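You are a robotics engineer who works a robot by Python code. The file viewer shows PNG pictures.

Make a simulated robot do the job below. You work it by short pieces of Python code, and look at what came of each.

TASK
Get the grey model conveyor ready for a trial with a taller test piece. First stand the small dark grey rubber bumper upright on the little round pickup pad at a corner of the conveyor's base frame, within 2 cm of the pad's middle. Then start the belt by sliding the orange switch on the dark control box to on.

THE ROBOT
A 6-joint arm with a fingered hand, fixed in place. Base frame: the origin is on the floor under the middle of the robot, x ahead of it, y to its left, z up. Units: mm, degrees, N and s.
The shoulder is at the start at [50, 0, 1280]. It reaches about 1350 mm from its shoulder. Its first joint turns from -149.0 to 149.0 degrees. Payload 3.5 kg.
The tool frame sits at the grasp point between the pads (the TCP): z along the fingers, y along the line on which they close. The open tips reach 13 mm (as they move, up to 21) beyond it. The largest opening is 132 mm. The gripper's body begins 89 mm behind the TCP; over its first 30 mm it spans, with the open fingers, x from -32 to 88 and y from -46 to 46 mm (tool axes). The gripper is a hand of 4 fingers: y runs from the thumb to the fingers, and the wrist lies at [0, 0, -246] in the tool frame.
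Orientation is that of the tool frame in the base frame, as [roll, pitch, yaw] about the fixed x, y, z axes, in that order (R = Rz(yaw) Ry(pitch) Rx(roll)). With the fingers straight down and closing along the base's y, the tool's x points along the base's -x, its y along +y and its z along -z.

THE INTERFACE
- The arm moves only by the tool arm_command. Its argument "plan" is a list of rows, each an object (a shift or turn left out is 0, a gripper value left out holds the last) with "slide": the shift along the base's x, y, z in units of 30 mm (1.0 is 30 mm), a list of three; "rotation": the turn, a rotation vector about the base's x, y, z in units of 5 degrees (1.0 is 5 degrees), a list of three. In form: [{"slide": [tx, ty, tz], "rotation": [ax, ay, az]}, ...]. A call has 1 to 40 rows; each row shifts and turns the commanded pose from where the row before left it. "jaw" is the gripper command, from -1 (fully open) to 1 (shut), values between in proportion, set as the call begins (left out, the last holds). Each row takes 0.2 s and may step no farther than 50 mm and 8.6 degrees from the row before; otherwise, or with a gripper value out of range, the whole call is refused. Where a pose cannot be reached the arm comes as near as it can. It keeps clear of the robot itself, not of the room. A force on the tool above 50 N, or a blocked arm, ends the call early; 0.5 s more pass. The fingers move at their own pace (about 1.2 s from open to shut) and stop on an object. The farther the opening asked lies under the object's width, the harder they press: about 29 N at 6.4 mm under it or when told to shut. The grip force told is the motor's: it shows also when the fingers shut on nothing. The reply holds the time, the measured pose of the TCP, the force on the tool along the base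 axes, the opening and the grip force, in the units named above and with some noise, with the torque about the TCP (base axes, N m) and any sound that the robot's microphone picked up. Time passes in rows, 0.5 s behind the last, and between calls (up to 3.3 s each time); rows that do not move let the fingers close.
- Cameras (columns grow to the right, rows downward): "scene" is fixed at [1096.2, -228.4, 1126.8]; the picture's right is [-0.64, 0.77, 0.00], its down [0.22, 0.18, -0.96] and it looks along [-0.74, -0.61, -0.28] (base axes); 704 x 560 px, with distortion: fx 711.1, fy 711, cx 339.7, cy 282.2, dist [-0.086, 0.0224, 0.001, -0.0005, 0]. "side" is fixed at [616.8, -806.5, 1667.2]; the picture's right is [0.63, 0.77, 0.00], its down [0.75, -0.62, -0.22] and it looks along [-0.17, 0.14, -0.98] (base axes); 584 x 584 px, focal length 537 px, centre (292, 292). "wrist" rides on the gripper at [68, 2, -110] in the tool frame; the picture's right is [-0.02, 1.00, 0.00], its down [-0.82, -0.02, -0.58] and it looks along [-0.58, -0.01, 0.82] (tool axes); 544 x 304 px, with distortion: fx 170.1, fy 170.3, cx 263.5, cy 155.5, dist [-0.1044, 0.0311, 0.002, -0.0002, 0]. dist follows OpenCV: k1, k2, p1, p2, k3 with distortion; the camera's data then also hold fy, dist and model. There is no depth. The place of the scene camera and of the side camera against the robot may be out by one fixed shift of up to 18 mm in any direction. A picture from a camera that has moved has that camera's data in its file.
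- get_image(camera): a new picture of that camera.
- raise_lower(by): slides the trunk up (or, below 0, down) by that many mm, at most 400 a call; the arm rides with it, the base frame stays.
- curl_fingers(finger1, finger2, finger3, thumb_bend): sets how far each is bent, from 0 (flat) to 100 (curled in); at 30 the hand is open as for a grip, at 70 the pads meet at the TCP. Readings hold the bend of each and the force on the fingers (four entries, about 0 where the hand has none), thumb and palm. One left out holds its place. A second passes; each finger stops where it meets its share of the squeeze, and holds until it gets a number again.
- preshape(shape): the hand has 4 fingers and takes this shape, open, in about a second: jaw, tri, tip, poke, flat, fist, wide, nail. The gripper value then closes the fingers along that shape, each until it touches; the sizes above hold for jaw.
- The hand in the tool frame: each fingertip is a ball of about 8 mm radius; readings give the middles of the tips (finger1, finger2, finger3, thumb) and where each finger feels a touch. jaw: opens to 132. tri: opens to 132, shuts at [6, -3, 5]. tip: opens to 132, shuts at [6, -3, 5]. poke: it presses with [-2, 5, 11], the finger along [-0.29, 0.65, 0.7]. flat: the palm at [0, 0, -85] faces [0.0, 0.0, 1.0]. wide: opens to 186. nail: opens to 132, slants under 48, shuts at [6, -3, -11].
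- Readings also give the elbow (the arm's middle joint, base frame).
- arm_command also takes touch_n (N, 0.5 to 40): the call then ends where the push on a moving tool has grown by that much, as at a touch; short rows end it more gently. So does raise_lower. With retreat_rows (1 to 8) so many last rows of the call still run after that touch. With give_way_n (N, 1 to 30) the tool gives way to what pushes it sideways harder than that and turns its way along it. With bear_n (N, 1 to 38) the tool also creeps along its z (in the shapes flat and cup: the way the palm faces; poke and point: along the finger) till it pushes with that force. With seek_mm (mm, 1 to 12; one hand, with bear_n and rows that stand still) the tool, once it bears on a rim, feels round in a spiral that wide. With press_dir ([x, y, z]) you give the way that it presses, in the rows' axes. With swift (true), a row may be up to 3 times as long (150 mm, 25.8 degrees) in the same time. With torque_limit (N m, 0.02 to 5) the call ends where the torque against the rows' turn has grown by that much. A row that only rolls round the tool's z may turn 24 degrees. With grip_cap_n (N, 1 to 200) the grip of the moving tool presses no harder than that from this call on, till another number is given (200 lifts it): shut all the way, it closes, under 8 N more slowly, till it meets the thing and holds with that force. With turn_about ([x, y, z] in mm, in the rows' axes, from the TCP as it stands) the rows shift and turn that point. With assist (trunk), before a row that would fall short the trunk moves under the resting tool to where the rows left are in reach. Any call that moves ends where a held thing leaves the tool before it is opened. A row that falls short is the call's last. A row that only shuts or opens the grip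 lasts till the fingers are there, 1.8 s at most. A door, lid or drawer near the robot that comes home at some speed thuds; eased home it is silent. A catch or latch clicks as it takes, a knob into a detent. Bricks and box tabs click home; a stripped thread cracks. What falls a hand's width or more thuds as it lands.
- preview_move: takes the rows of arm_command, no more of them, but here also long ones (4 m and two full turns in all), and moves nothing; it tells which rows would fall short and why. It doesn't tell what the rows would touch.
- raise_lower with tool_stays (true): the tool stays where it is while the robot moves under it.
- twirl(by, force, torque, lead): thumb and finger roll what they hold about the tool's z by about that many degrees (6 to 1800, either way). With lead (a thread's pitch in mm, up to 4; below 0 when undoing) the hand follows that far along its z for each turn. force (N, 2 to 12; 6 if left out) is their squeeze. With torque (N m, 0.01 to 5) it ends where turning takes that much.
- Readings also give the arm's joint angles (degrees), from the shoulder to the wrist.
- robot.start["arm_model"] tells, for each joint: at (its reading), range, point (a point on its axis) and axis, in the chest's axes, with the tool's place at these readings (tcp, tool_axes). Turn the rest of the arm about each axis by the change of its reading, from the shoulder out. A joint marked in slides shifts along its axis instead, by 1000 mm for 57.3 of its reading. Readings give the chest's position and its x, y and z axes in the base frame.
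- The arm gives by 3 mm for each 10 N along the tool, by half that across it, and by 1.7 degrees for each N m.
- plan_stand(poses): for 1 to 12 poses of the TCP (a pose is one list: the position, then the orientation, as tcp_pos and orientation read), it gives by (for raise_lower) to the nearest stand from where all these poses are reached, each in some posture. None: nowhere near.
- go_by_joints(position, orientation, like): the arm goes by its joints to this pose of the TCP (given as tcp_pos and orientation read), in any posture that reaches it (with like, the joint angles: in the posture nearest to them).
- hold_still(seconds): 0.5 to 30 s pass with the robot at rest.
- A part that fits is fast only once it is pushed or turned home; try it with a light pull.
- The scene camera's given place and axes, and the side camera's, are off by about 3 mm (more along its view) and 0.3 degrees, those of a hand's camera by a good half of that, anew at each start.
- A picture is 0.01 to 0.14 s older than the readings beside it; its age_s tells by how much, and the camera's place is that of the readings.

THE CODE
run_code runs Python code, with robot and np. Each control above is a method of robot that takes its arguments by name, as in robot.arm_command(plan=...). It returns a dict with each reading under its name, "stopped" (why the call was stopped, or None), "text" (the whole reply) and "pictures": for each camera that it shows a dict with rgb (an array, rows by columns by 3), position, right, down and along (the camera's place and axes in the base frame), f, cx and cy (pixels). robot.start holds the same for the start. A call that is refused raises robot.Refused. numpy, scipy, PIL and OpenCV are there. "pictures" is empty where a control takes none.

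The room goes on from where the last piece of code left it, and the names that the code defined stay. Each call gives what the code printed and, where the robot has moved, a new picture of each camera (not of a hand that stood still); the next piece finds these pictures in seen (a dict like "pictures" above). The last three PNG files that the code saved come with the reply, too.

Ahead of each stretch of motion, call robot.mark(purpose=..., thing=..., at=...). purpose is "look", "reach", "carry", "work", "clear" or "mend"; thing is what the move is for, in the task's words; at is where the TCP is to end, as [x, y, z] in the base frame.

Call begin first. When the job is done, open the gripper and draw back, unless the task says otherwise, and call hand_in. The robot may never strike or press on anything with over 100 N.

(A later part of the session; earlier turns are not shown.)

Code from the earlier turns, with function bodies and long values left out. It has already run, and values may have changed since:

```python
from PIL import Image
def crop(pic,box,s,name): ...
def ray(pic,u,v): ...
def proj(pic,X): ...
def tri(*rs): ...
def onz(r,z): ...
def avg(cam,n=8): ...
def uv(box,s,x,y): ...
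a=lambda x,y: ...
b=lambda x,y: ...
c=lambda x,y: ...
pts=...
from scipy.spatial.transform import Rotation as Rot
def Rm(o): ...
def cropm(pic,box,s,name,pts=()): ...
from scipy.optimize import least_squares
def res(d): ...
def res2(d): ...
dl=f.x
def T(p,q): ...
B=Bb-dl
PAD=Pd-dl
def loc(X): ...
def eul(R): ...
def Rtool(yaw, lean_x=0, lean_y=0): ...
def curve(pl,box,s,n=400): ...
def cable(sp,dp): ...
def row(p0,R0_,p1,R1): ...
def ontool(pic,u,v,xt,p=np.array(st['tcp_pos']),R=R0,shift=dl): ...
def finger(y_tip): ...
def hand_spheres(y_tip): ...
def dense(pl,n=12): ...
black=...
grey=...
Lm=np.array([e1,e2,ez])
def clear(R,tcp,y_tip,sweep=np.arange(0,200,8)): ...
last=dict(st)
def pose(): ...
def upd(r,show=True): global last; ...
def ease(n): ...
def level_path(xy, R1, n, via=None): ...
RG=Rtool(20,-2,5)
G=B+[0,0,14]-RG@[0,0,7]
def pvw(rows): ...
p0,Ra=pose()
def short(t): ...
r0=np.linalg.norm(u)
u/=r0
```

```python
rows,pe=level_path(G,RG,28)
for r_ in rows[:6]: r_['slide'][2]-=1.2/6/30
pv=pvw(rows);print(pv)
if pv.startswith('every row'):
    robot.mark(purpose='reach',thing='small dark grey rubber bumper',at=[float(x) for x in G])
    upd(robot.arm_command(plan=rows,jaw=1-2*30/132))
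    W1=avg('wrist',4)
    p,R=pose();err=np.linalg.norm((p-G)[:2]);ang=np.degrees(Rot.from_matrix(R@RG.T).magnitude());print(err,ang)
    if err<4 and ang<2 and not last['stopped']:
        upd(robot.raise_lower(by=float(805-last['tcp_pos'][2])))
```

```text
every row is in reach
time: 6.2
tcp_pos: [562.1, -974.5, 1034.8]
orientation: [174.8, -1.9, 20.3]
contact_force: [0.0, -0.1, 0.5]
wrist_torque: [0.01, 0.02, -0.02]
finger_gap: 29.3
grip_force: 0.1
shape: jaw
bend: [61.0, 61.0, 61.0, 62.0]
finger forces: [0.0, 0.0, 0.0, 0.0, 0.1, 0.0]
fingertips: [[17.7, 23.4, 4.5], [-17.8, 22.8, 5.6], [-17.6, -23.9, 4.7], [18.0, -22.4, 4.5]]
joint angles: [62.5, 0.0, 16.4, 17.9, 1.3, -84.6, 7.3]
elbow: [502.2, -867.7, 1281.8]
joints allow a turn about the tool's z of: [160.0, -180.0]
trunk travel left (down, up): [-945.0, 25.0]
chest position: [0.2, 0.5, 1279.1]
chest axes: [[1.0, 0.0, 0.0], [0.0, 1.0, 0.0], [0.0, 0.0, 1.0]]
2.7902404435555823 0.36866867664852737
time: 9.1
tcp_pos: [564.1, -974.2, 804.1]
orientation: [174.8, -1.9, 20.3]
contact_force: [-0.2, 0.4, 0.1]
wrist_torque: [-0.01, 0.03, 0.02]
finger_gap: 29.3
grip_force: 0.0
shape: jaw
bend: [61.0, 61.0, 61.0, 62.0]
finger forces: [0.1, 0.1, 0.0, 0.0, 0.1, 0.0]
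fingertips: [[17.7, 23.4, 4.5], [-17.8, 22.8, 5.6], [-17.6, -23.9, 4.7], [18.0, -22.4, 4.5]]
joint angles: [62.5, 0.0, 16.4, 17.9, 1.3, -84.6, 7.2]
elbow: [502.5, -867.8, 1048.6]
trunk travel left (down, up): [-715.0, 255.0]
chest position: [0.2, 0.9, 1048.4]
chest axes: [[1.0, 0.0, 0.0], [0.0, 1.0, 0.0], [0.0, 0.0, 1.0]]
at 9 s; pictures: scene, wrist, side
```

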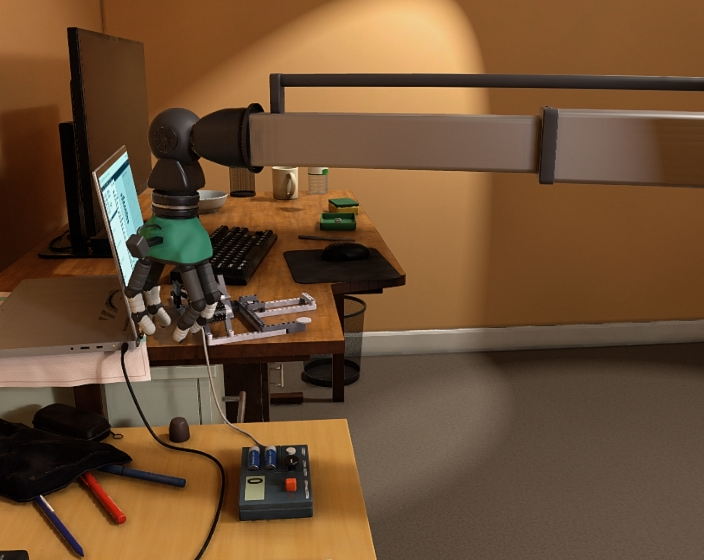

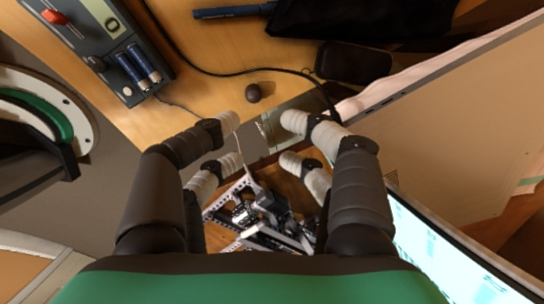

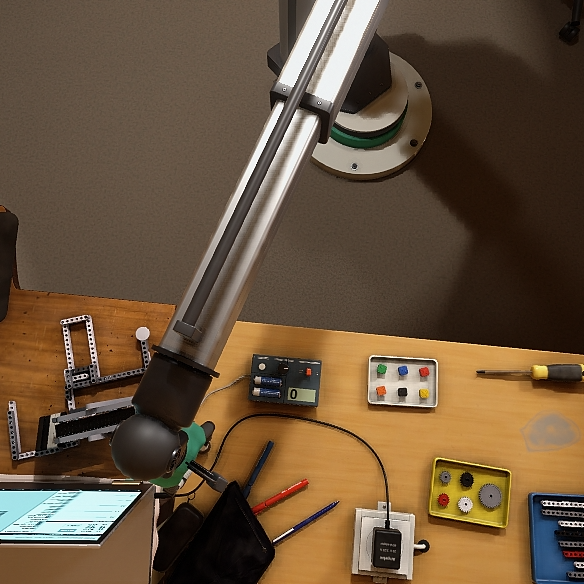

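```python
W2=avg('wrist',6);S2=avg('scene',4)
p,R=pose()
tp=[p+R@np.array(t) for t in last['fingertips']]
def ring(c,r,n=16): return [c+r*np.array([np.cos(t),np.sin(t),0]) for t in np.linspace(0,2*np.pi,n,endpoint=False)]
def cropd(pic,box,s,name,pts=(),sh=0):
    from PIL import ImageDraw
    im=Image.fromarray(pic['rgb']).crop(box)
    im=im.resize((im.width*s,im.height*s),Image.BICUBIC)
    d=ImageDraw.Draw(im)
    for X in pts:
        p=proj(pic,np.array(X)+sh); x=(p[0]+.5-box[0])*s;y=(p[1]+.5-box[1])*s
        d.ellipse((x-2,y-2,x+2,y+2),fill=(0,255,0))
    im.save(name)
def unloc(v): return np.array([B[0],B[1],0])+np.array(v)@Lm
bp=ring(B,14.3)+ring(B+[0,0,26],9.5)+[B,B+[0,0,26]]
cropd(W2,(200,55,340,185),8,'a.png',bp+tp+[unloc(v) for v in black[::4]]+[unloc(v) for v in grey[::4]])
cropd(S2,(110,220,240,450),5,'b.png',bp+tp,dl)
cropd(W2,(20,0,180,115),7,'c.png',[tri(a(*p_),b(*q_))[0]-dl for k,(p_,q_,w_) in pts.items()])
```

```text
at 9 s; pictures: a.png, b.png, c.png
```

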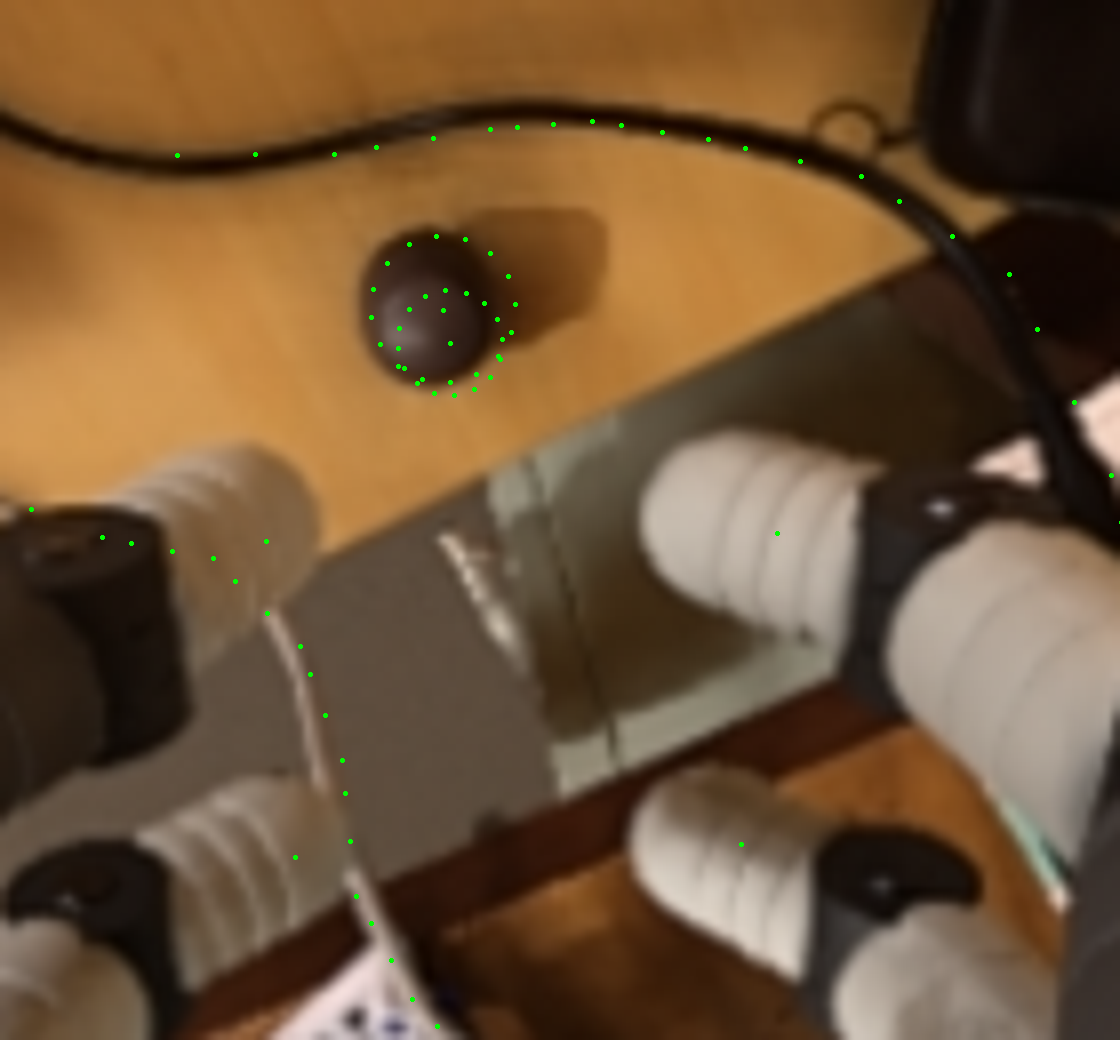

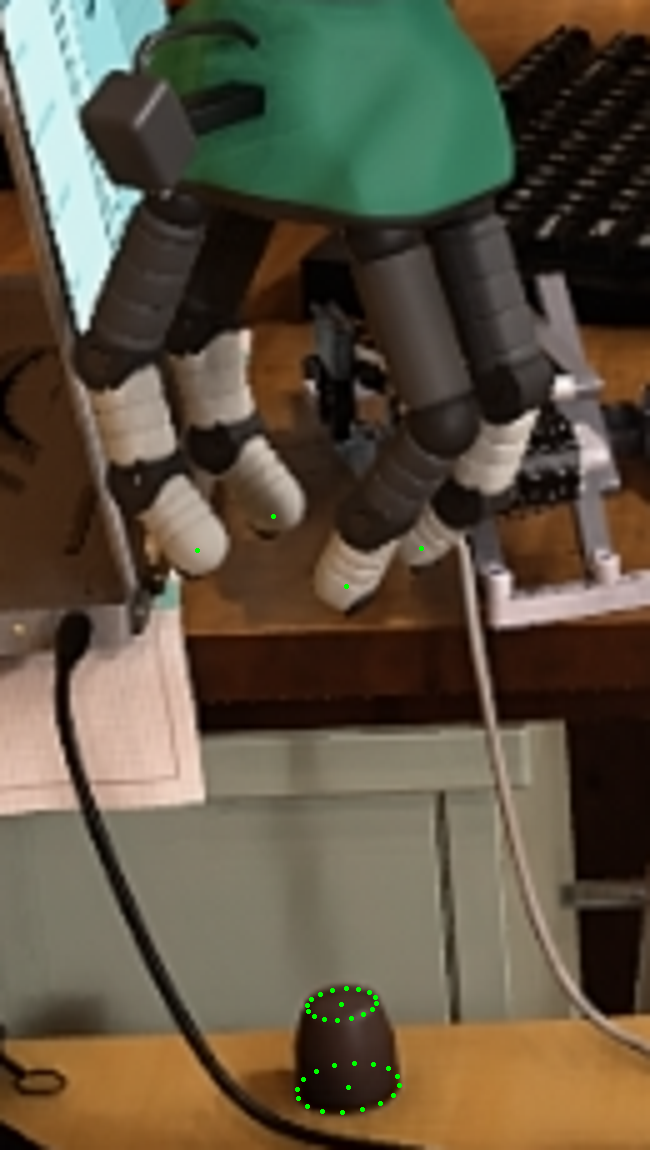

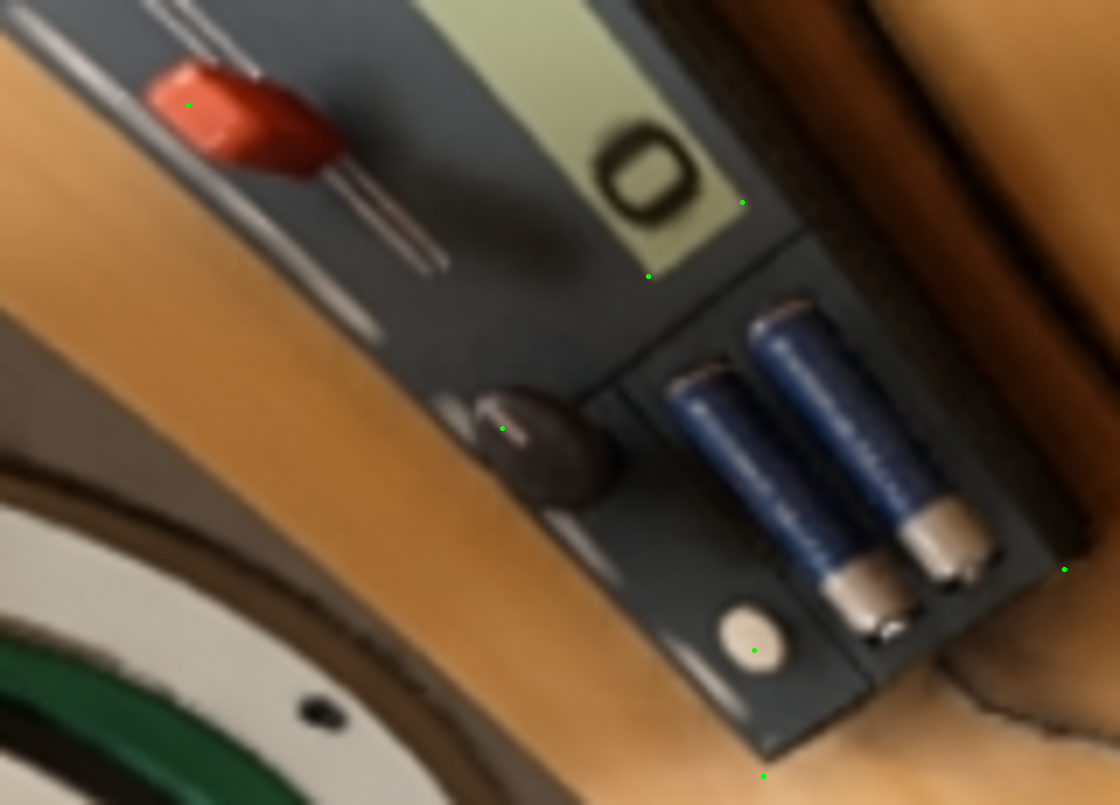

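```python
for n,q,xt in [('f1 k1',(115,355),18),('f1 k2',(148,482),18),('th k1',(443,425),18),('th k2',(375,520),18)]:
    print(n,ontool(S2,*uv((110,220),5,*q),xt,p,R))
def finger(y_tip):
    def fk(v):
        P_=[np.array([31,-92.])]
        for L,an in zip((50,34,24),(v[0],v[0]-v[1],v[0]-2*v[1])):
            P_.append(P_[-1]+L*np.array([np.sin(np.radians(an)),np.cos(np.radians(an))]))
        return np.array(P_)
    return fk(least_squares(lambda v:fk(v)[-1]-[y_tip,5],[20,30]).x)
print(finger(23).round(1))
G=B+[0,0,14]-R@[0,0,5]
print(G,p)
cl=clear(R,np.r_[p[:2],G[2]],23);print(cl)
if min(cl.values())>0:
    upd(robot.raise_lower(by=float(690-last['tcp_pos'][2])))
```

```text
f1 k1 [ 18.   50.2 -44.9]
f1 k2 [ 18.   39.3 -11.6]
th k1 [ 18.  -49.  -45.5]
th k2 [ 18.  -30.2 -15.7]
[[ 31.  -92. ]
 [ 47.8 -44.9]
 [ 40.2 -11.8]
 [ 23.    5. ]]
[ 564.96133908 -974.0750496   657.745315  ] [ 564.1 -974.2  804.1]
{'black': 6.9, 'grey': 8.4, 'lap': 9.8, 'desk': 11.5}
time: 10.9
tcp_pos: [563.5, -974.0, 690.5]
orientation: [174.8, -1.9, 20.3]
contact_force: [-0.3, 0.5, 0.7]
wrist_torque: [0.02, 0.0, 0.01]
finger_gap: 29.3
grip_force: 0.1
shape: jaw
bend: [61.0, 61.0, 61.0, 62.0]
finger forces: [0.0, 0.0, 0.0, 0.1, 0.1, 0.0]
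fingertips: [[17.7, 23.4, 4.5], [-17.8, 22.8, 5.6], [-17.6, -23.9, 4.7], [18.0, -22.4, 4.5]]
joint angles: [62.5, 0.0, 16.4, 17.9, 1.2, -84.6, 7.3]
elbow: [504.0, -868.6, 934.5]
trunk travel left (down, up): [-601.0, 369.0]
chest position: [0.7, 1.3, 935.4]
chest axes: [[1.0, 0.0, 0.0], [0.0, 1.0, 0.0], [0.0, 0.0, 1.0]]
at 11 s; pictures: scene, wrist, side
```

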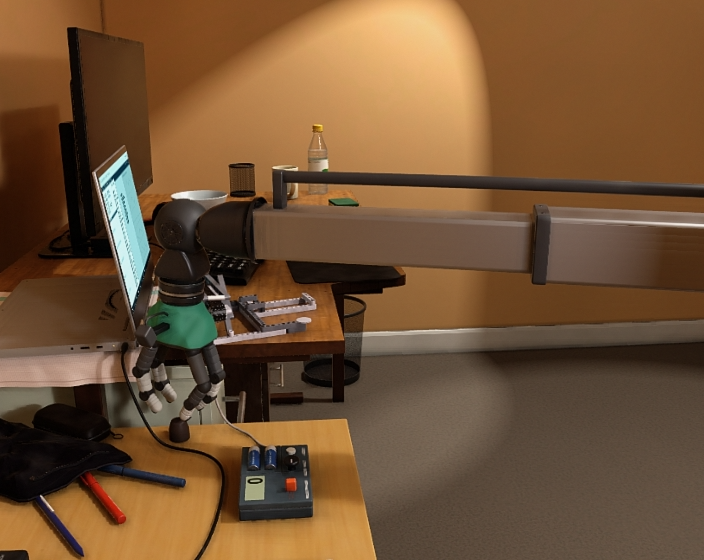

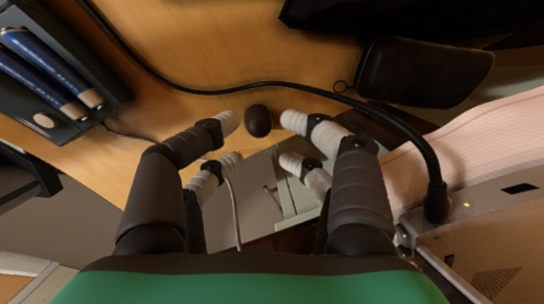

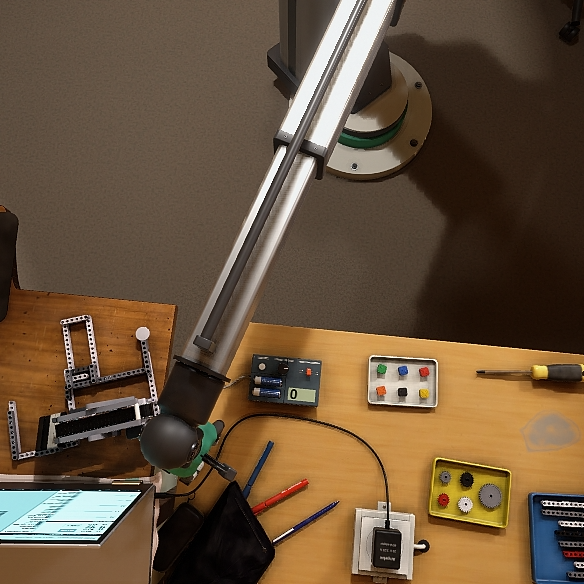

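```python
W3=avg('wrist',6);S3=avg('scene',4)
p,R=pose()
tp=[p+R@np.array(t) for t in [[18,23,5],[-18,23,5],[-18,-23,5],[18,-23,5]]]
cropd(W3,(200,75,340,195),8,'a.png',bp+tp)
cropd(S3,(115,340,235,455),9,'b.png',bp+tp,dl)
print(W3['position'],R.T@(W3['position']-p))
```

```text
[ 620.9 -944.7  801.5] [  67.64507804    2.32746864 -109.05492335]
at 11 s; pictures: a.png, b.png
```

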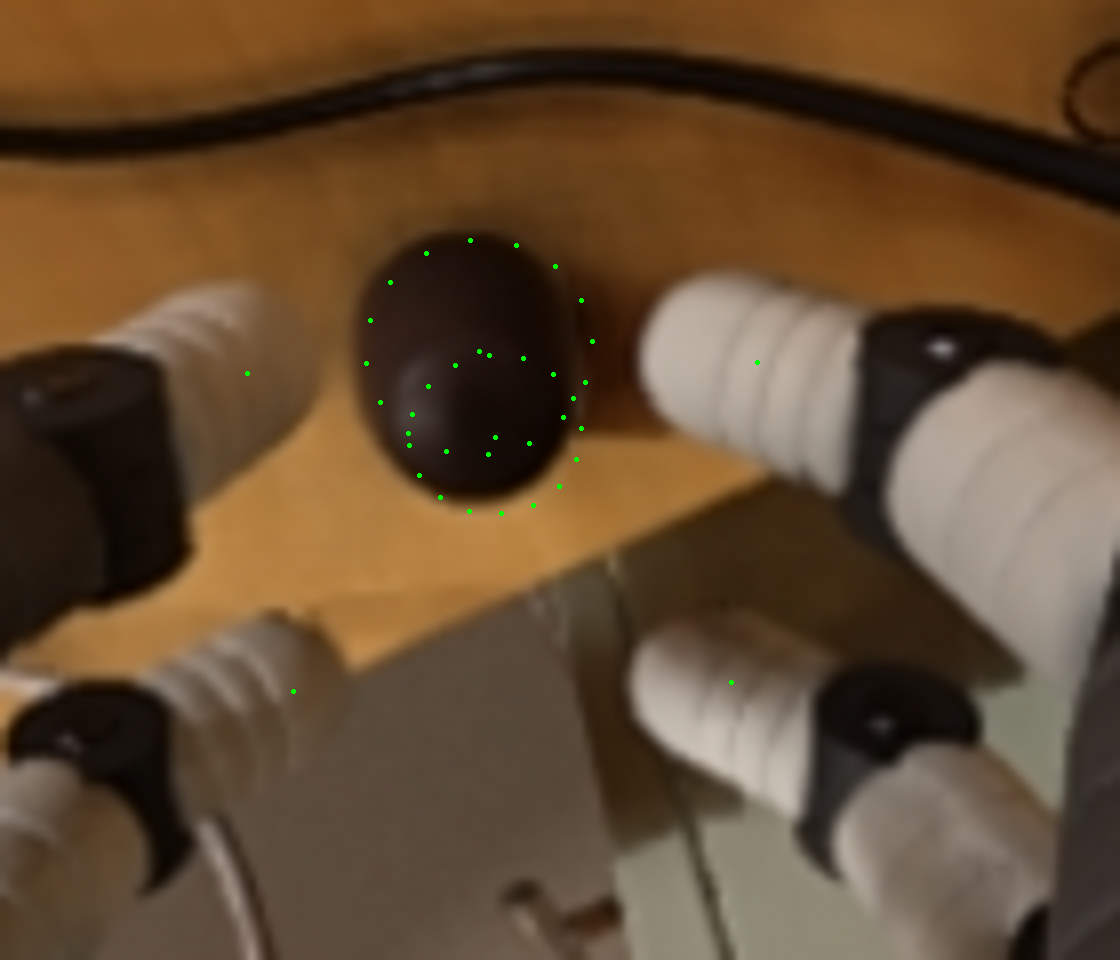

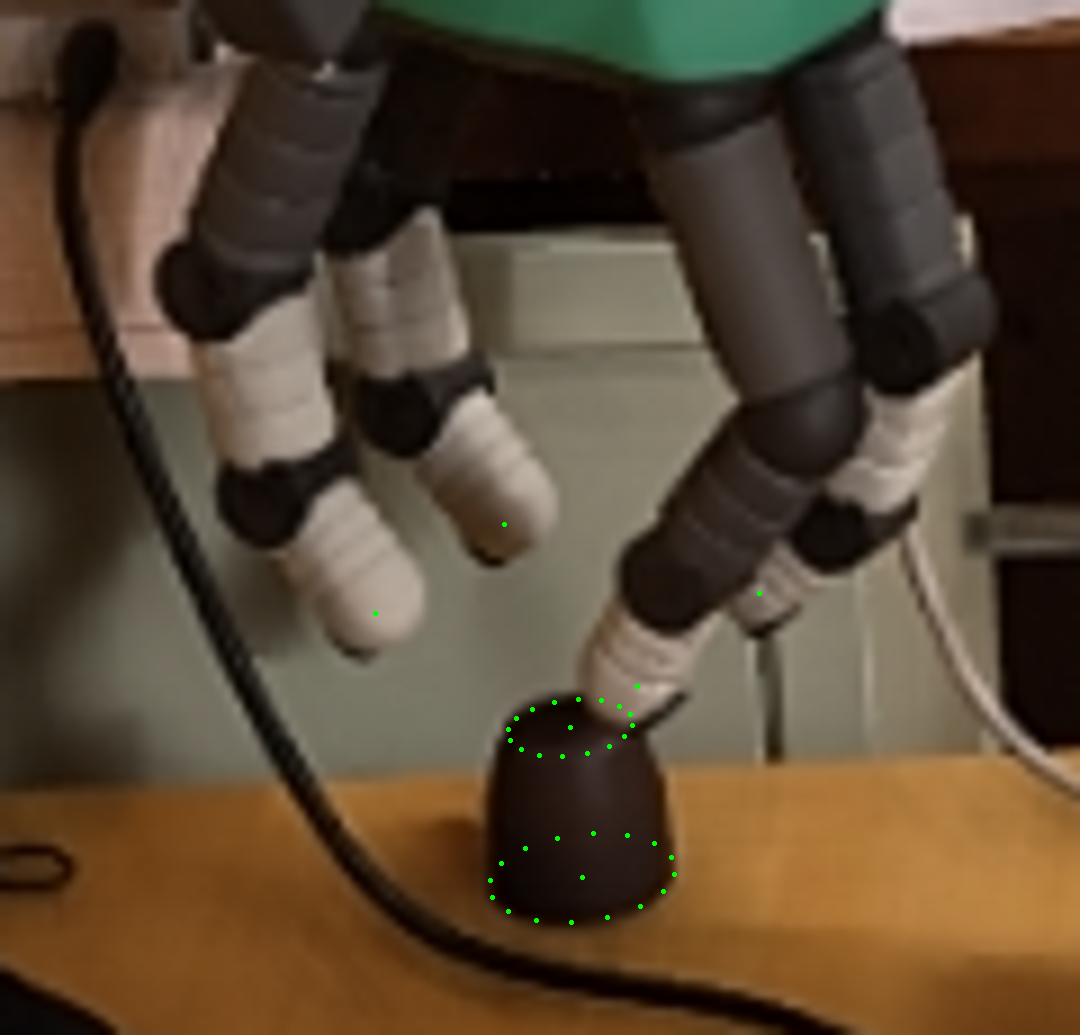

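```python
upd(robot.raise_lower(by=float(657.5-last['tcp_pos'][2]),touch_n=4))
if not last['stopped']:
    upd(robot.arm_command(plan=[{}],jaw=1,grip_cap_n=8))
```

```text
time: 13.4
tcp_pos: [565.1, -973.7, 657.4]
orientation: [174.8, -1.9, 20.3]
contact_force: [-0.3, -0.3, 0.4]
wrist_torque: [0.01, -0.03, 0.03]
finger_gap: 29.3
grip_force: 0.0
shape: jaw
bend: [61.0, 61.0, 61.0, 62.0]
finger forces: [0.0, 0.0, 0.0, 0.0, 0.0, 0.1]
fingertips: [[17.7, 23.4, 4.5], [-17.8, 22.8, 5.6], [-17.6, -23.9, 4.7], [18.0, -22.4, 4.5]]
joint angles: [62.5, 0.0, 16.4, 17.9, 1.3, -84.6, 7.3]
elbow: [502.2, -868.0, 900.3]
trunk travel left (down, up): [-568.0, 402.0]
chest position: [0.6, -0.2, 902.4]
chest axes: [[1.0, 0.0, 0.0], [0.0, 1.0, 0.0001], [0.0, -0.0001, 1.0]]
time: 14.9
tcp_pos: [565.1, -973.7, 657.6]
orientation: [174.8, -1.9, 20.3]
contact_force: [-0.3, 0.1, -0.4]
mean force: [0.12, 0.18, 0.42]
wrist_torque: [-0.02, 0.0, 0.04]
finger_gap: 0.2
grip_force: 8.0
shape: jaw
bend: [70.0, 70.0, 70.0, 70.0]
finger forces: [2.9, 2.5, 2.7, 0.0, 3.0, 0.0]
fingertips: [[18.4, 7.6, 4.8], [-17.9, 8.9, 5.1], [-18.0, -6.0, 5.7], [19.0, -6.6, 4.4]]
touch: [[14.1, 4.4, 7.2], [-12.7, 5.9, 5.5], [-12.6, -4.0, 6.1], [13.8, -3.8, 6.3]]
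joint angles: [62.5, 0.0, 16.4, 17.9, 1.3, -84.6, 7.3]
elbow: [502.4, -868.9, 902.1]
joints allow a turn about the tool's z of: [160.0, -180.0]
trunk travel left (down, up): [-568.0, 402.0]
chest position: [0.6, -0.2, 902.5]
chest axes: [[1.0, 0.0, 0.0], [0.0, 1.0, 0.0], [0.0, 0.0, 1.0]]
at 15 s; pictures: scene, wrist, side
```

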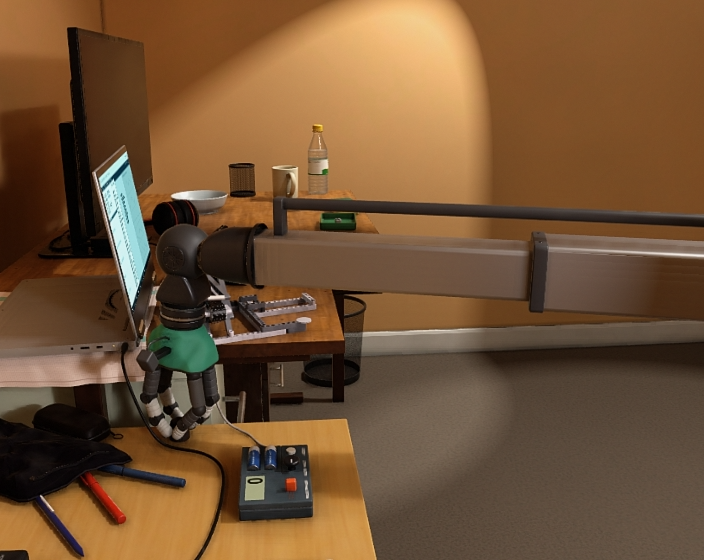

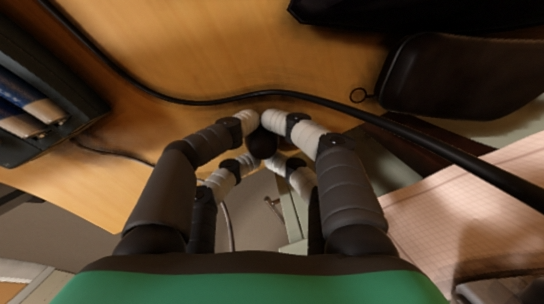

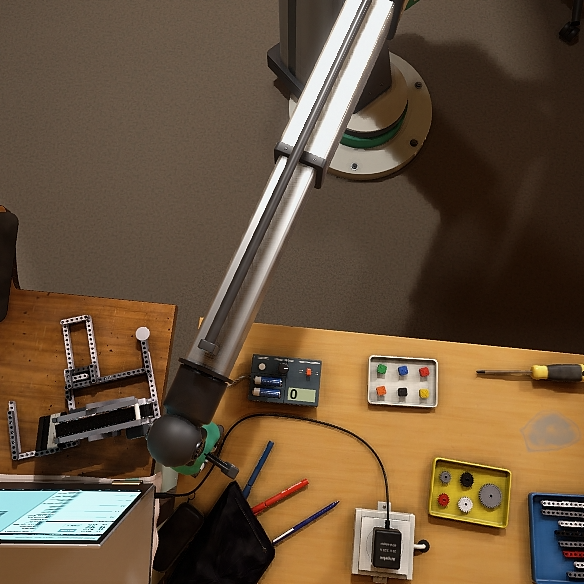

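```python
W4=avg('wrist',4);S4=avg('scene',4);pG,RGm=pose()
robot.mark(purpose='carry',thing='small dark grey rubber bumper',at=[float(PAD[0]),float(PAD[1]),float(PAD[2]+pG[2]-B[2])])
upd(robot.raise_lower(by=175))
W5=avg('wrist',4);S5=avg('scene',4)
p,R=pose()
im=np.hstack([W4['rgb'][90:190,215:315],W5['rgb'][90:190,215:315]])
Image.fromarray(np.clip((im/255.)**0.6*255,0,255).astype(np.uint8)).resize((1400,700),Image.BICUBIC).save('a.png')
cropd(S4,(145,390,215,450),12,'b.png',bp,dl)
c0=proj(S5,p+dl).round().astype(int)
cropd(S5,(c0[0]-35,c0[1]-35,c0[0]+35,c0[1]+35),12,'c.png',[x+p-pG for x in bp],dl)
```

```text
time: 17.4
tcp_pos: [564.0, -974.6, 831.2]
orientation: [174.8, -1.9, 20.3]
contact_force: [-0.8, 0.3, 0.1]
wrist_torque: [-0.01, 0.03, 0.02]
finger_gap: 0.2
grip_force: 5.8
shape: jaw
bend: [71.0, 71.0, 71.0, 70.0]
finger forces: [6.1, 5.9, 5.3, 0.0, 6.0, 0.0]
fingertips: [[17.4, 6.5, 4.9], [-18.0, 6.8, 4.1], [-17.9, -5.4, 4.1], [18.2, -5.8, 5.0]]
touch: [[16.4, 2.6, 4.7], [-14.5, 3.2, 5.6], [-16.4, -2.1, 5.1], [15.9, -0.5, 5.3]]
joint angles: [62.5, 0.0, 16.4, 17.9, 1.3, -84.6, 7.2]
elbow: [500.7, -868.8, 1080.4]
trunk travel left (down, up): [-743.0, 227.0]
chest position: [-0.1, -0.4, 1077.1]
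chest axes: [[1.0, 0.0, 0.0], [0.0, 1.0, 0.0], [0.0, 0.0, 1.0]]
at 17 s; pictures: scene, wrist, side, a.png, b.png, c.png
```

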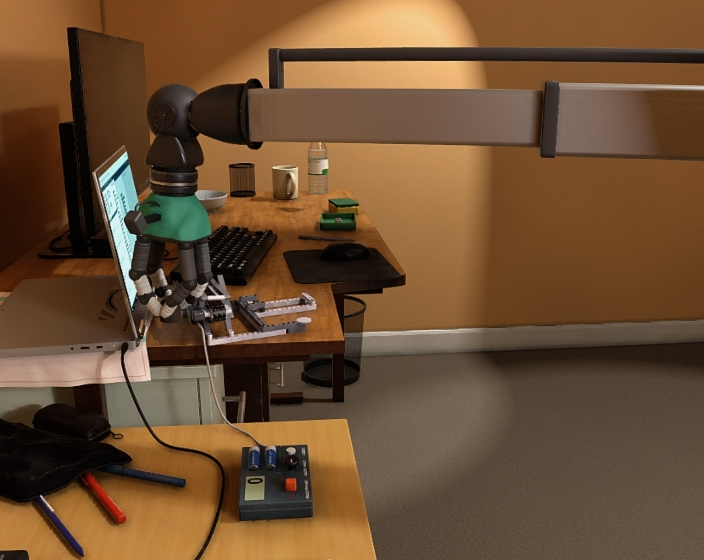

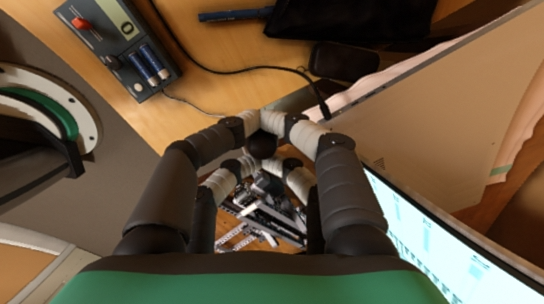

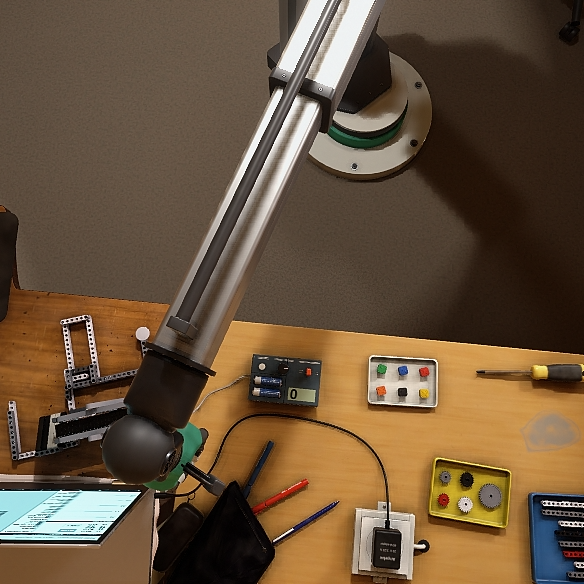

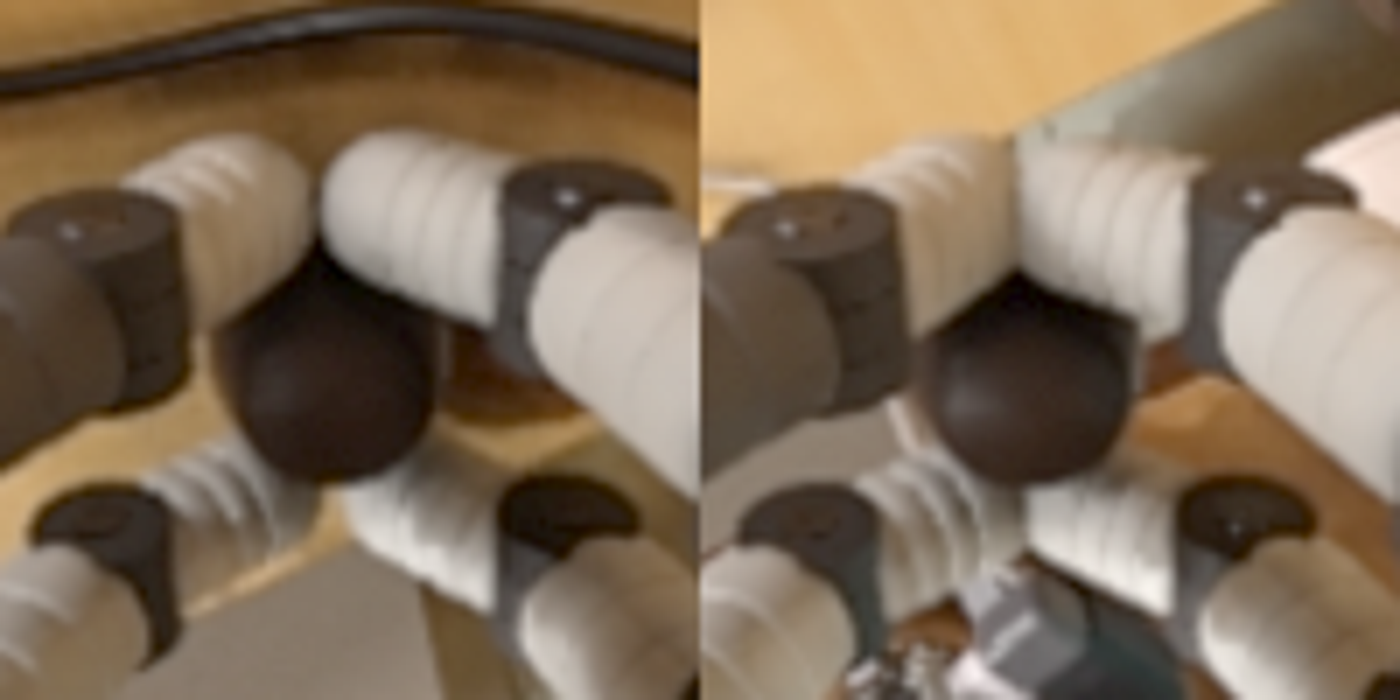

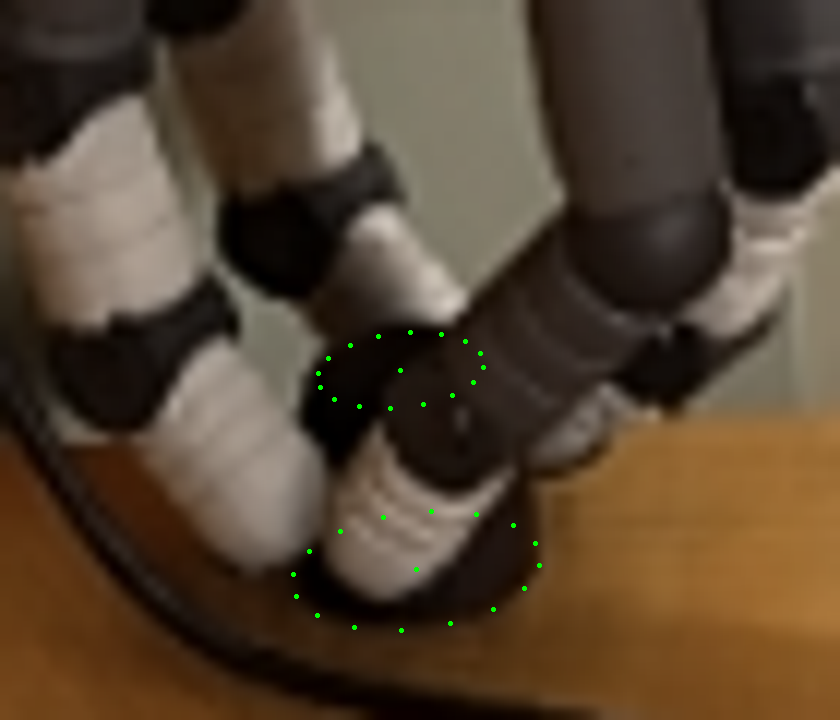

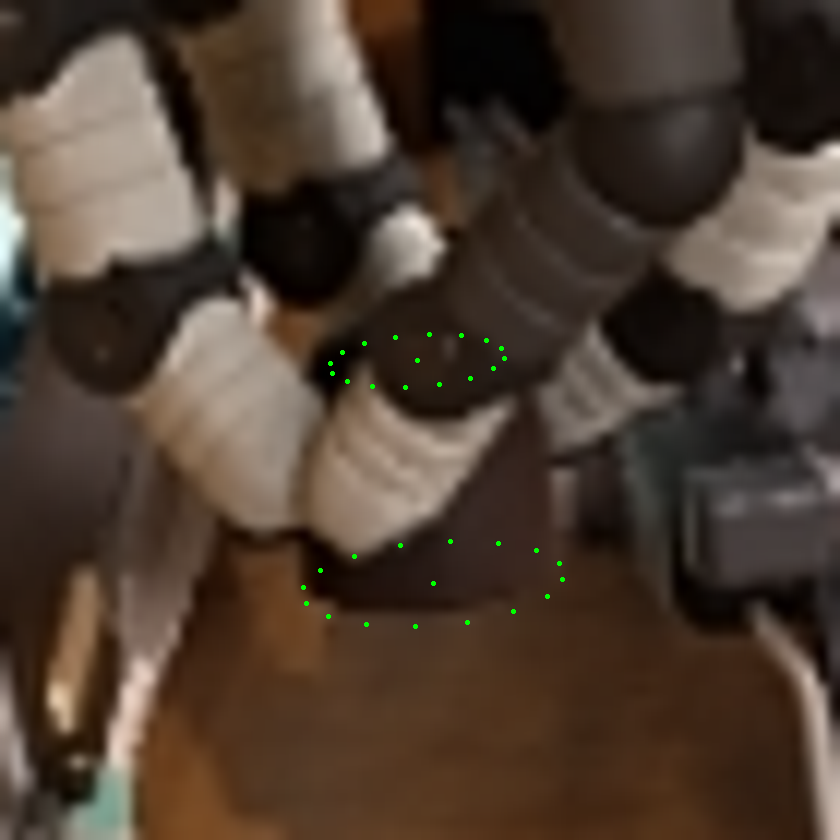

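```python
off=pG-B
tgt=PAD+off
p,R=pose();w=p-246*R[:,2]
via=unloc([15,-140,0])+(w-p)
def go_level(xy,R1,n,via=None,dzs=(0,-0.5,-1,0.5,-1.5),**kw):
    for dz in dzs:
        rows,pe=level_path(xy,R1,n,via)
        k=min(4,n)
        for r_ in rows[:k]: r_['slide'][2]+=dz/k/30
        pv=pvw(rows)
        if pv.startswith('every'):
            print('dz',dz,'max step',max(np.linalg.norm(r['slide'])*30 for r in rows).round(1))
            return upd(robot.arm_command(plan=rows,**kw))
        print(dz,pv)
    raise Exception('no path')
go_level(tgt,R,14,via)
W6=avg('wrist',4);S6=avg('scene',4);D6=avg('side',4)
p,R=pose();print(tgt,p)
bh=[x+p-pG for x in bp]
cropd(S6,(260,250,350,345),10,'a.png',bh+ring(PAD,11.5),dl)
cropd(W6,(200,60,330,190),8,'b.png',ring(PAD,11.5))
cropd(D6,(90,270,210,390),8,'c.png',bh+ring(PAD,11.5),dl)
```

```text
dz 0 max step 23.2
time: 20.6
tcp_pos: [363.1, -919.8, 832.4]
orientation: [174.8, -2.0, 20.2]
contact_force: [-0.4, 0.7, -0.8]
wrist_torque: [-0.03, 0.01, 0.0]
finger_gap: 0.2
grip_force: 5.8
shape: jaw
bend: [71.0, 71.0, 71.0, 71.0]
finger forces: [0.0, 5.8, 0.1, 0.0, 0.1, 0.1]
fingertips: [[17.4, 6.5, 4.9], [-18.0, 6.8, 4.1], [-17.9, -5.4, 4.1], [18.2, -5.8, 5.0]]
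touch: [-, [-14.9, 1.9, 5.1], -, -]
joint angles: [71.8, 0.0, 12.7, 14.2, 2.2, -84.9, -2.1]
elbow: [316.2, -809.0, 1078.8]
joints allow a turn about the tool's z of: [170.0, -170.0]
trunk travel left (down, up): [-743.0, 227.0]
chest position: [-0.1, -0.4, 1077.1]
chest axes: [[1.0, 0.0, 0.0], [0.0, 1.0, 0.0], [0.0, 0.0, 1.0]]
[ 362.95627604 -920.05443424  790.49487726] [ 363.1 -919.8  832.4]
at 21 s; pictures: scene, wrist, side, a.png, b.png, c.png
```

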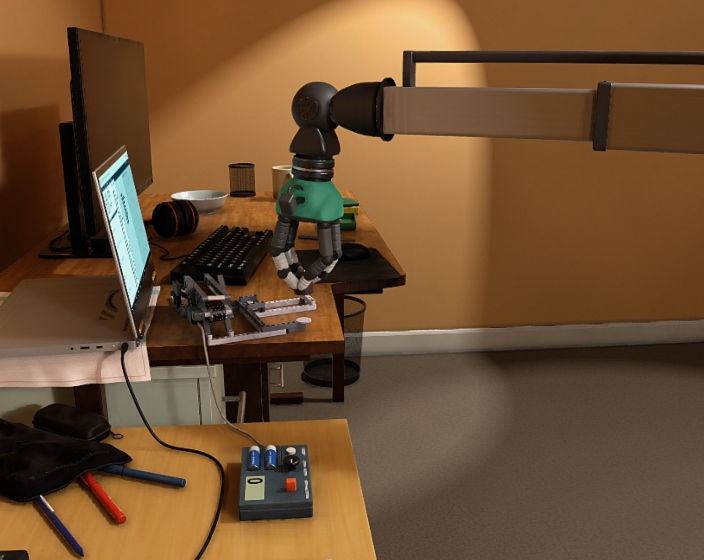

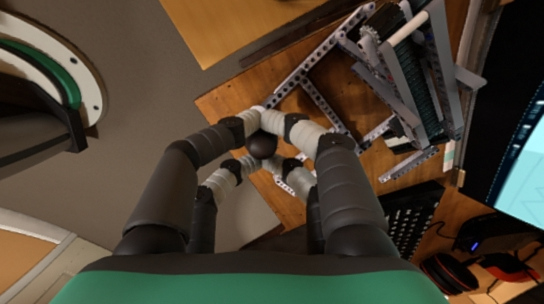

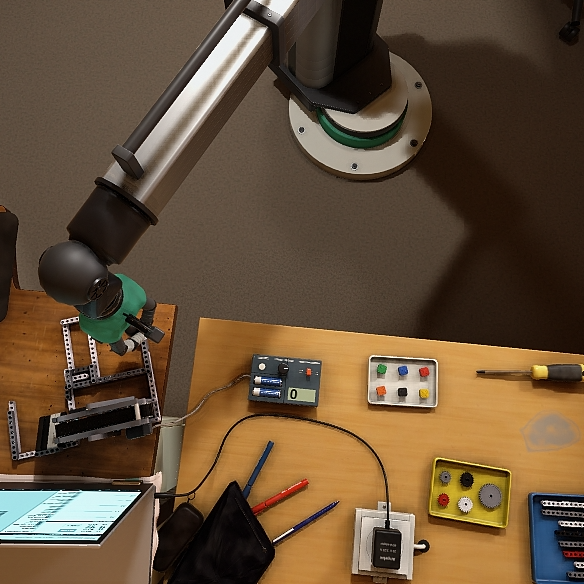

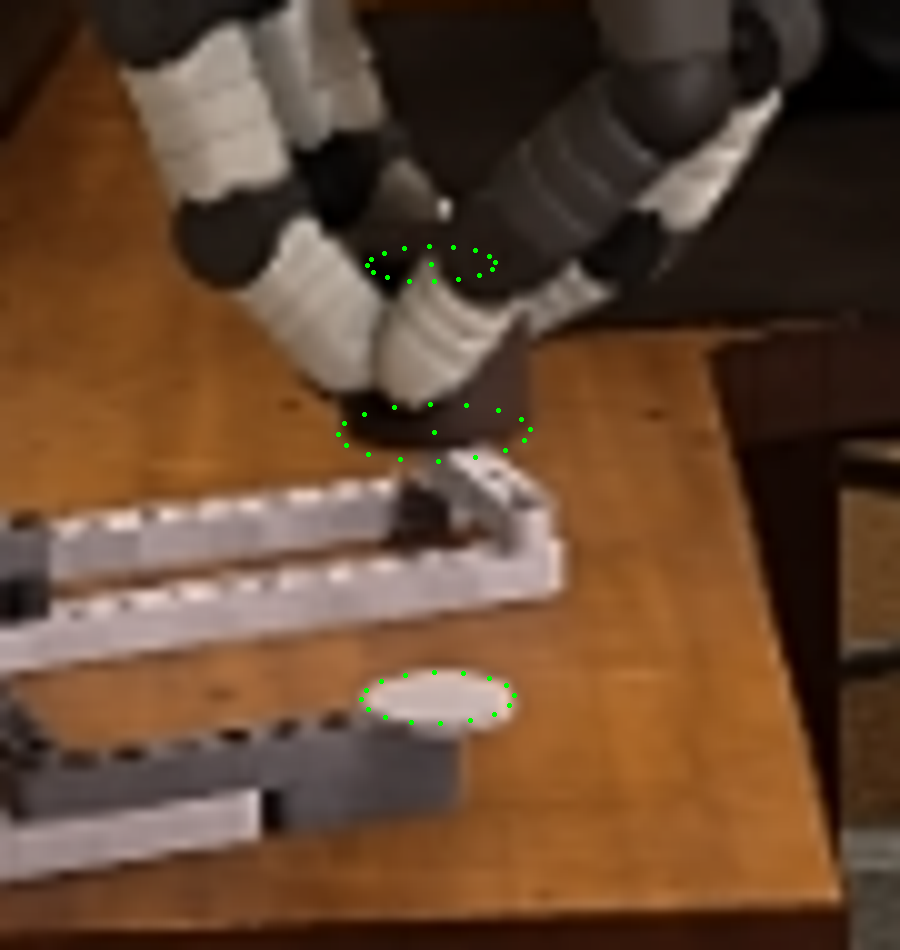

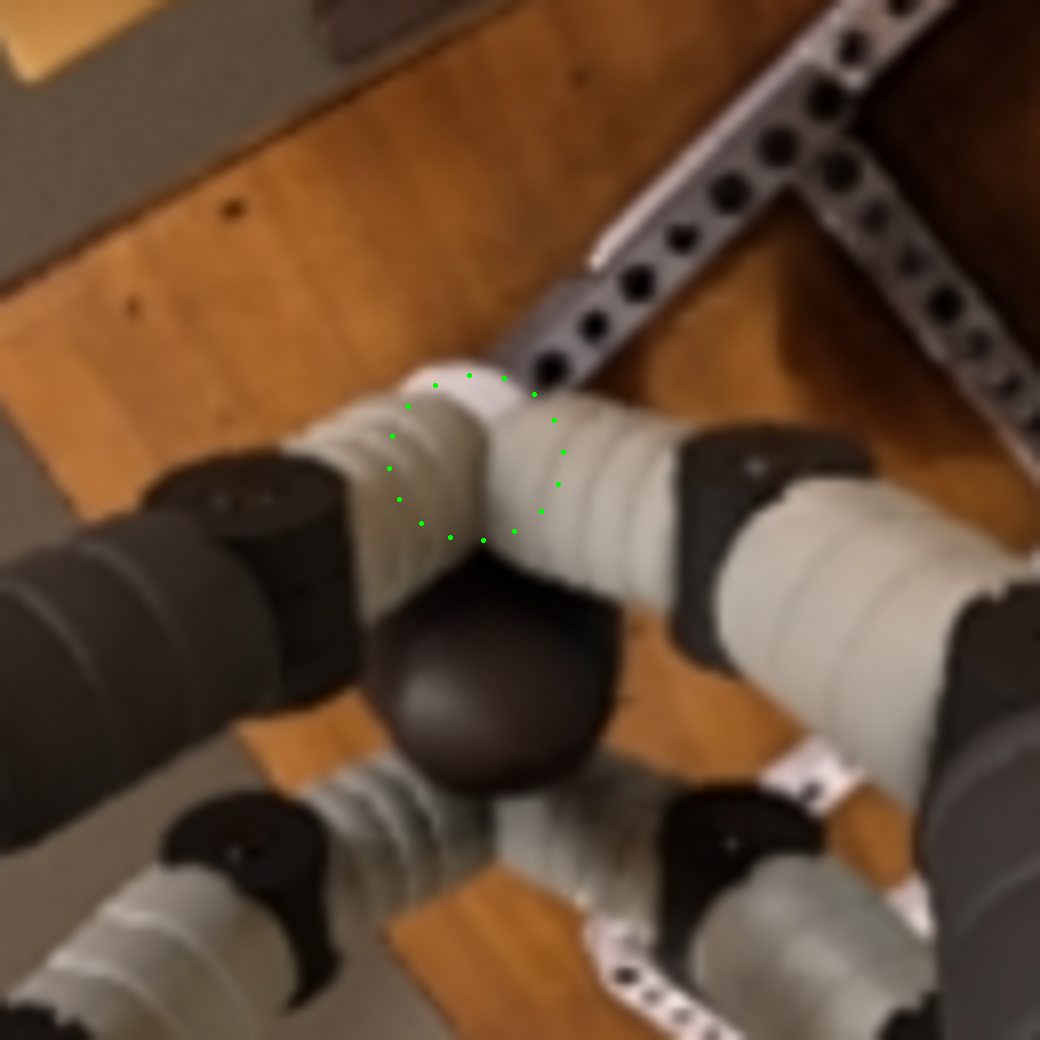

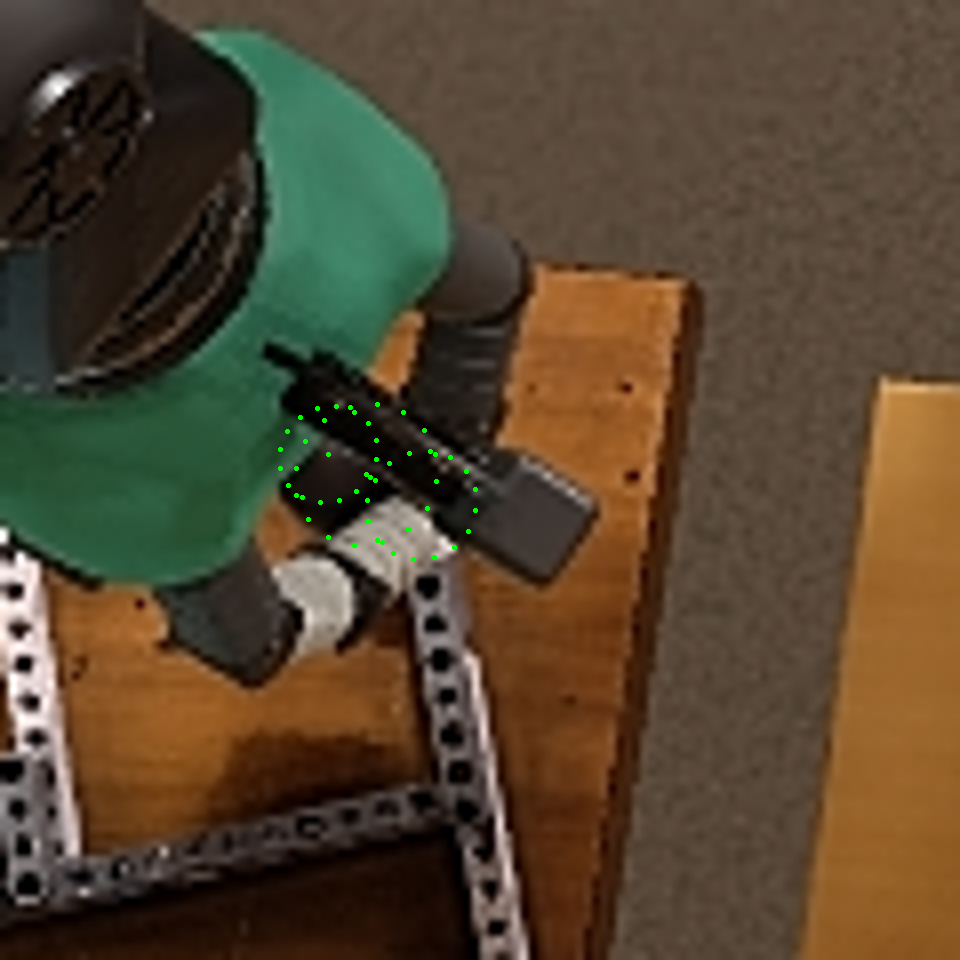

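```python
upd(robot.raise_lower(by=float(790.3-last['tcp_pos'][2]),touch_n=2))
S7=avg('scene',6);W7=avg('wrist',4)
p,R=pose()
bh=[x+p-pG for x in bp]
cropd(S7,(275,285,335,345),16,'a.png',[],dl)
cropd(S7,(275,285,335,345),16,'b.png',bh[:16]+ring(PAD,11.5),dl)
```

```text
time: 23.6
tcp_pos: [363.7, -919.3, 792.0]
orientation: [174.9, -1.9, 20.4]
contact_force: [-0.5, 0.2, -1.4]
wrist_torque: [0.02, -0.03, 0.01]
finger_gap: 0.2
grip_force: 6.0
shape: jaw
bend: [71.0, 71.0, 71.0, 71.0]
finger forces: [0.0, 5.9, 0.0, 0.0, 0.0, 0.0]
fingertips: [[17.4, 6.5, 4.9], [-18.0, 6.8, 4.1], [-17.9, -5.4, 4.1], [18.2, -5.8, 5.0]]
touch: [-, [-14.8, 1.6, 5.0], -, -]
joint angles: [71.7, 0.0, 12.7, 14.2, 2.1, -84.9, -2.1]
elbow: [315.8, -808.2, 1035.6]
trunk travel left (down, up): [-701.0, 269.0]
chest position: [-0.4, -0.1, 1036.2]
chest axes: [[1.0, 0.0, 0.0], [0.0, 1.0, 0.0], [0.0, 0.0, 1.0]]
at 24 s; pictures: scene, wrist, side, a.png, b.png
```

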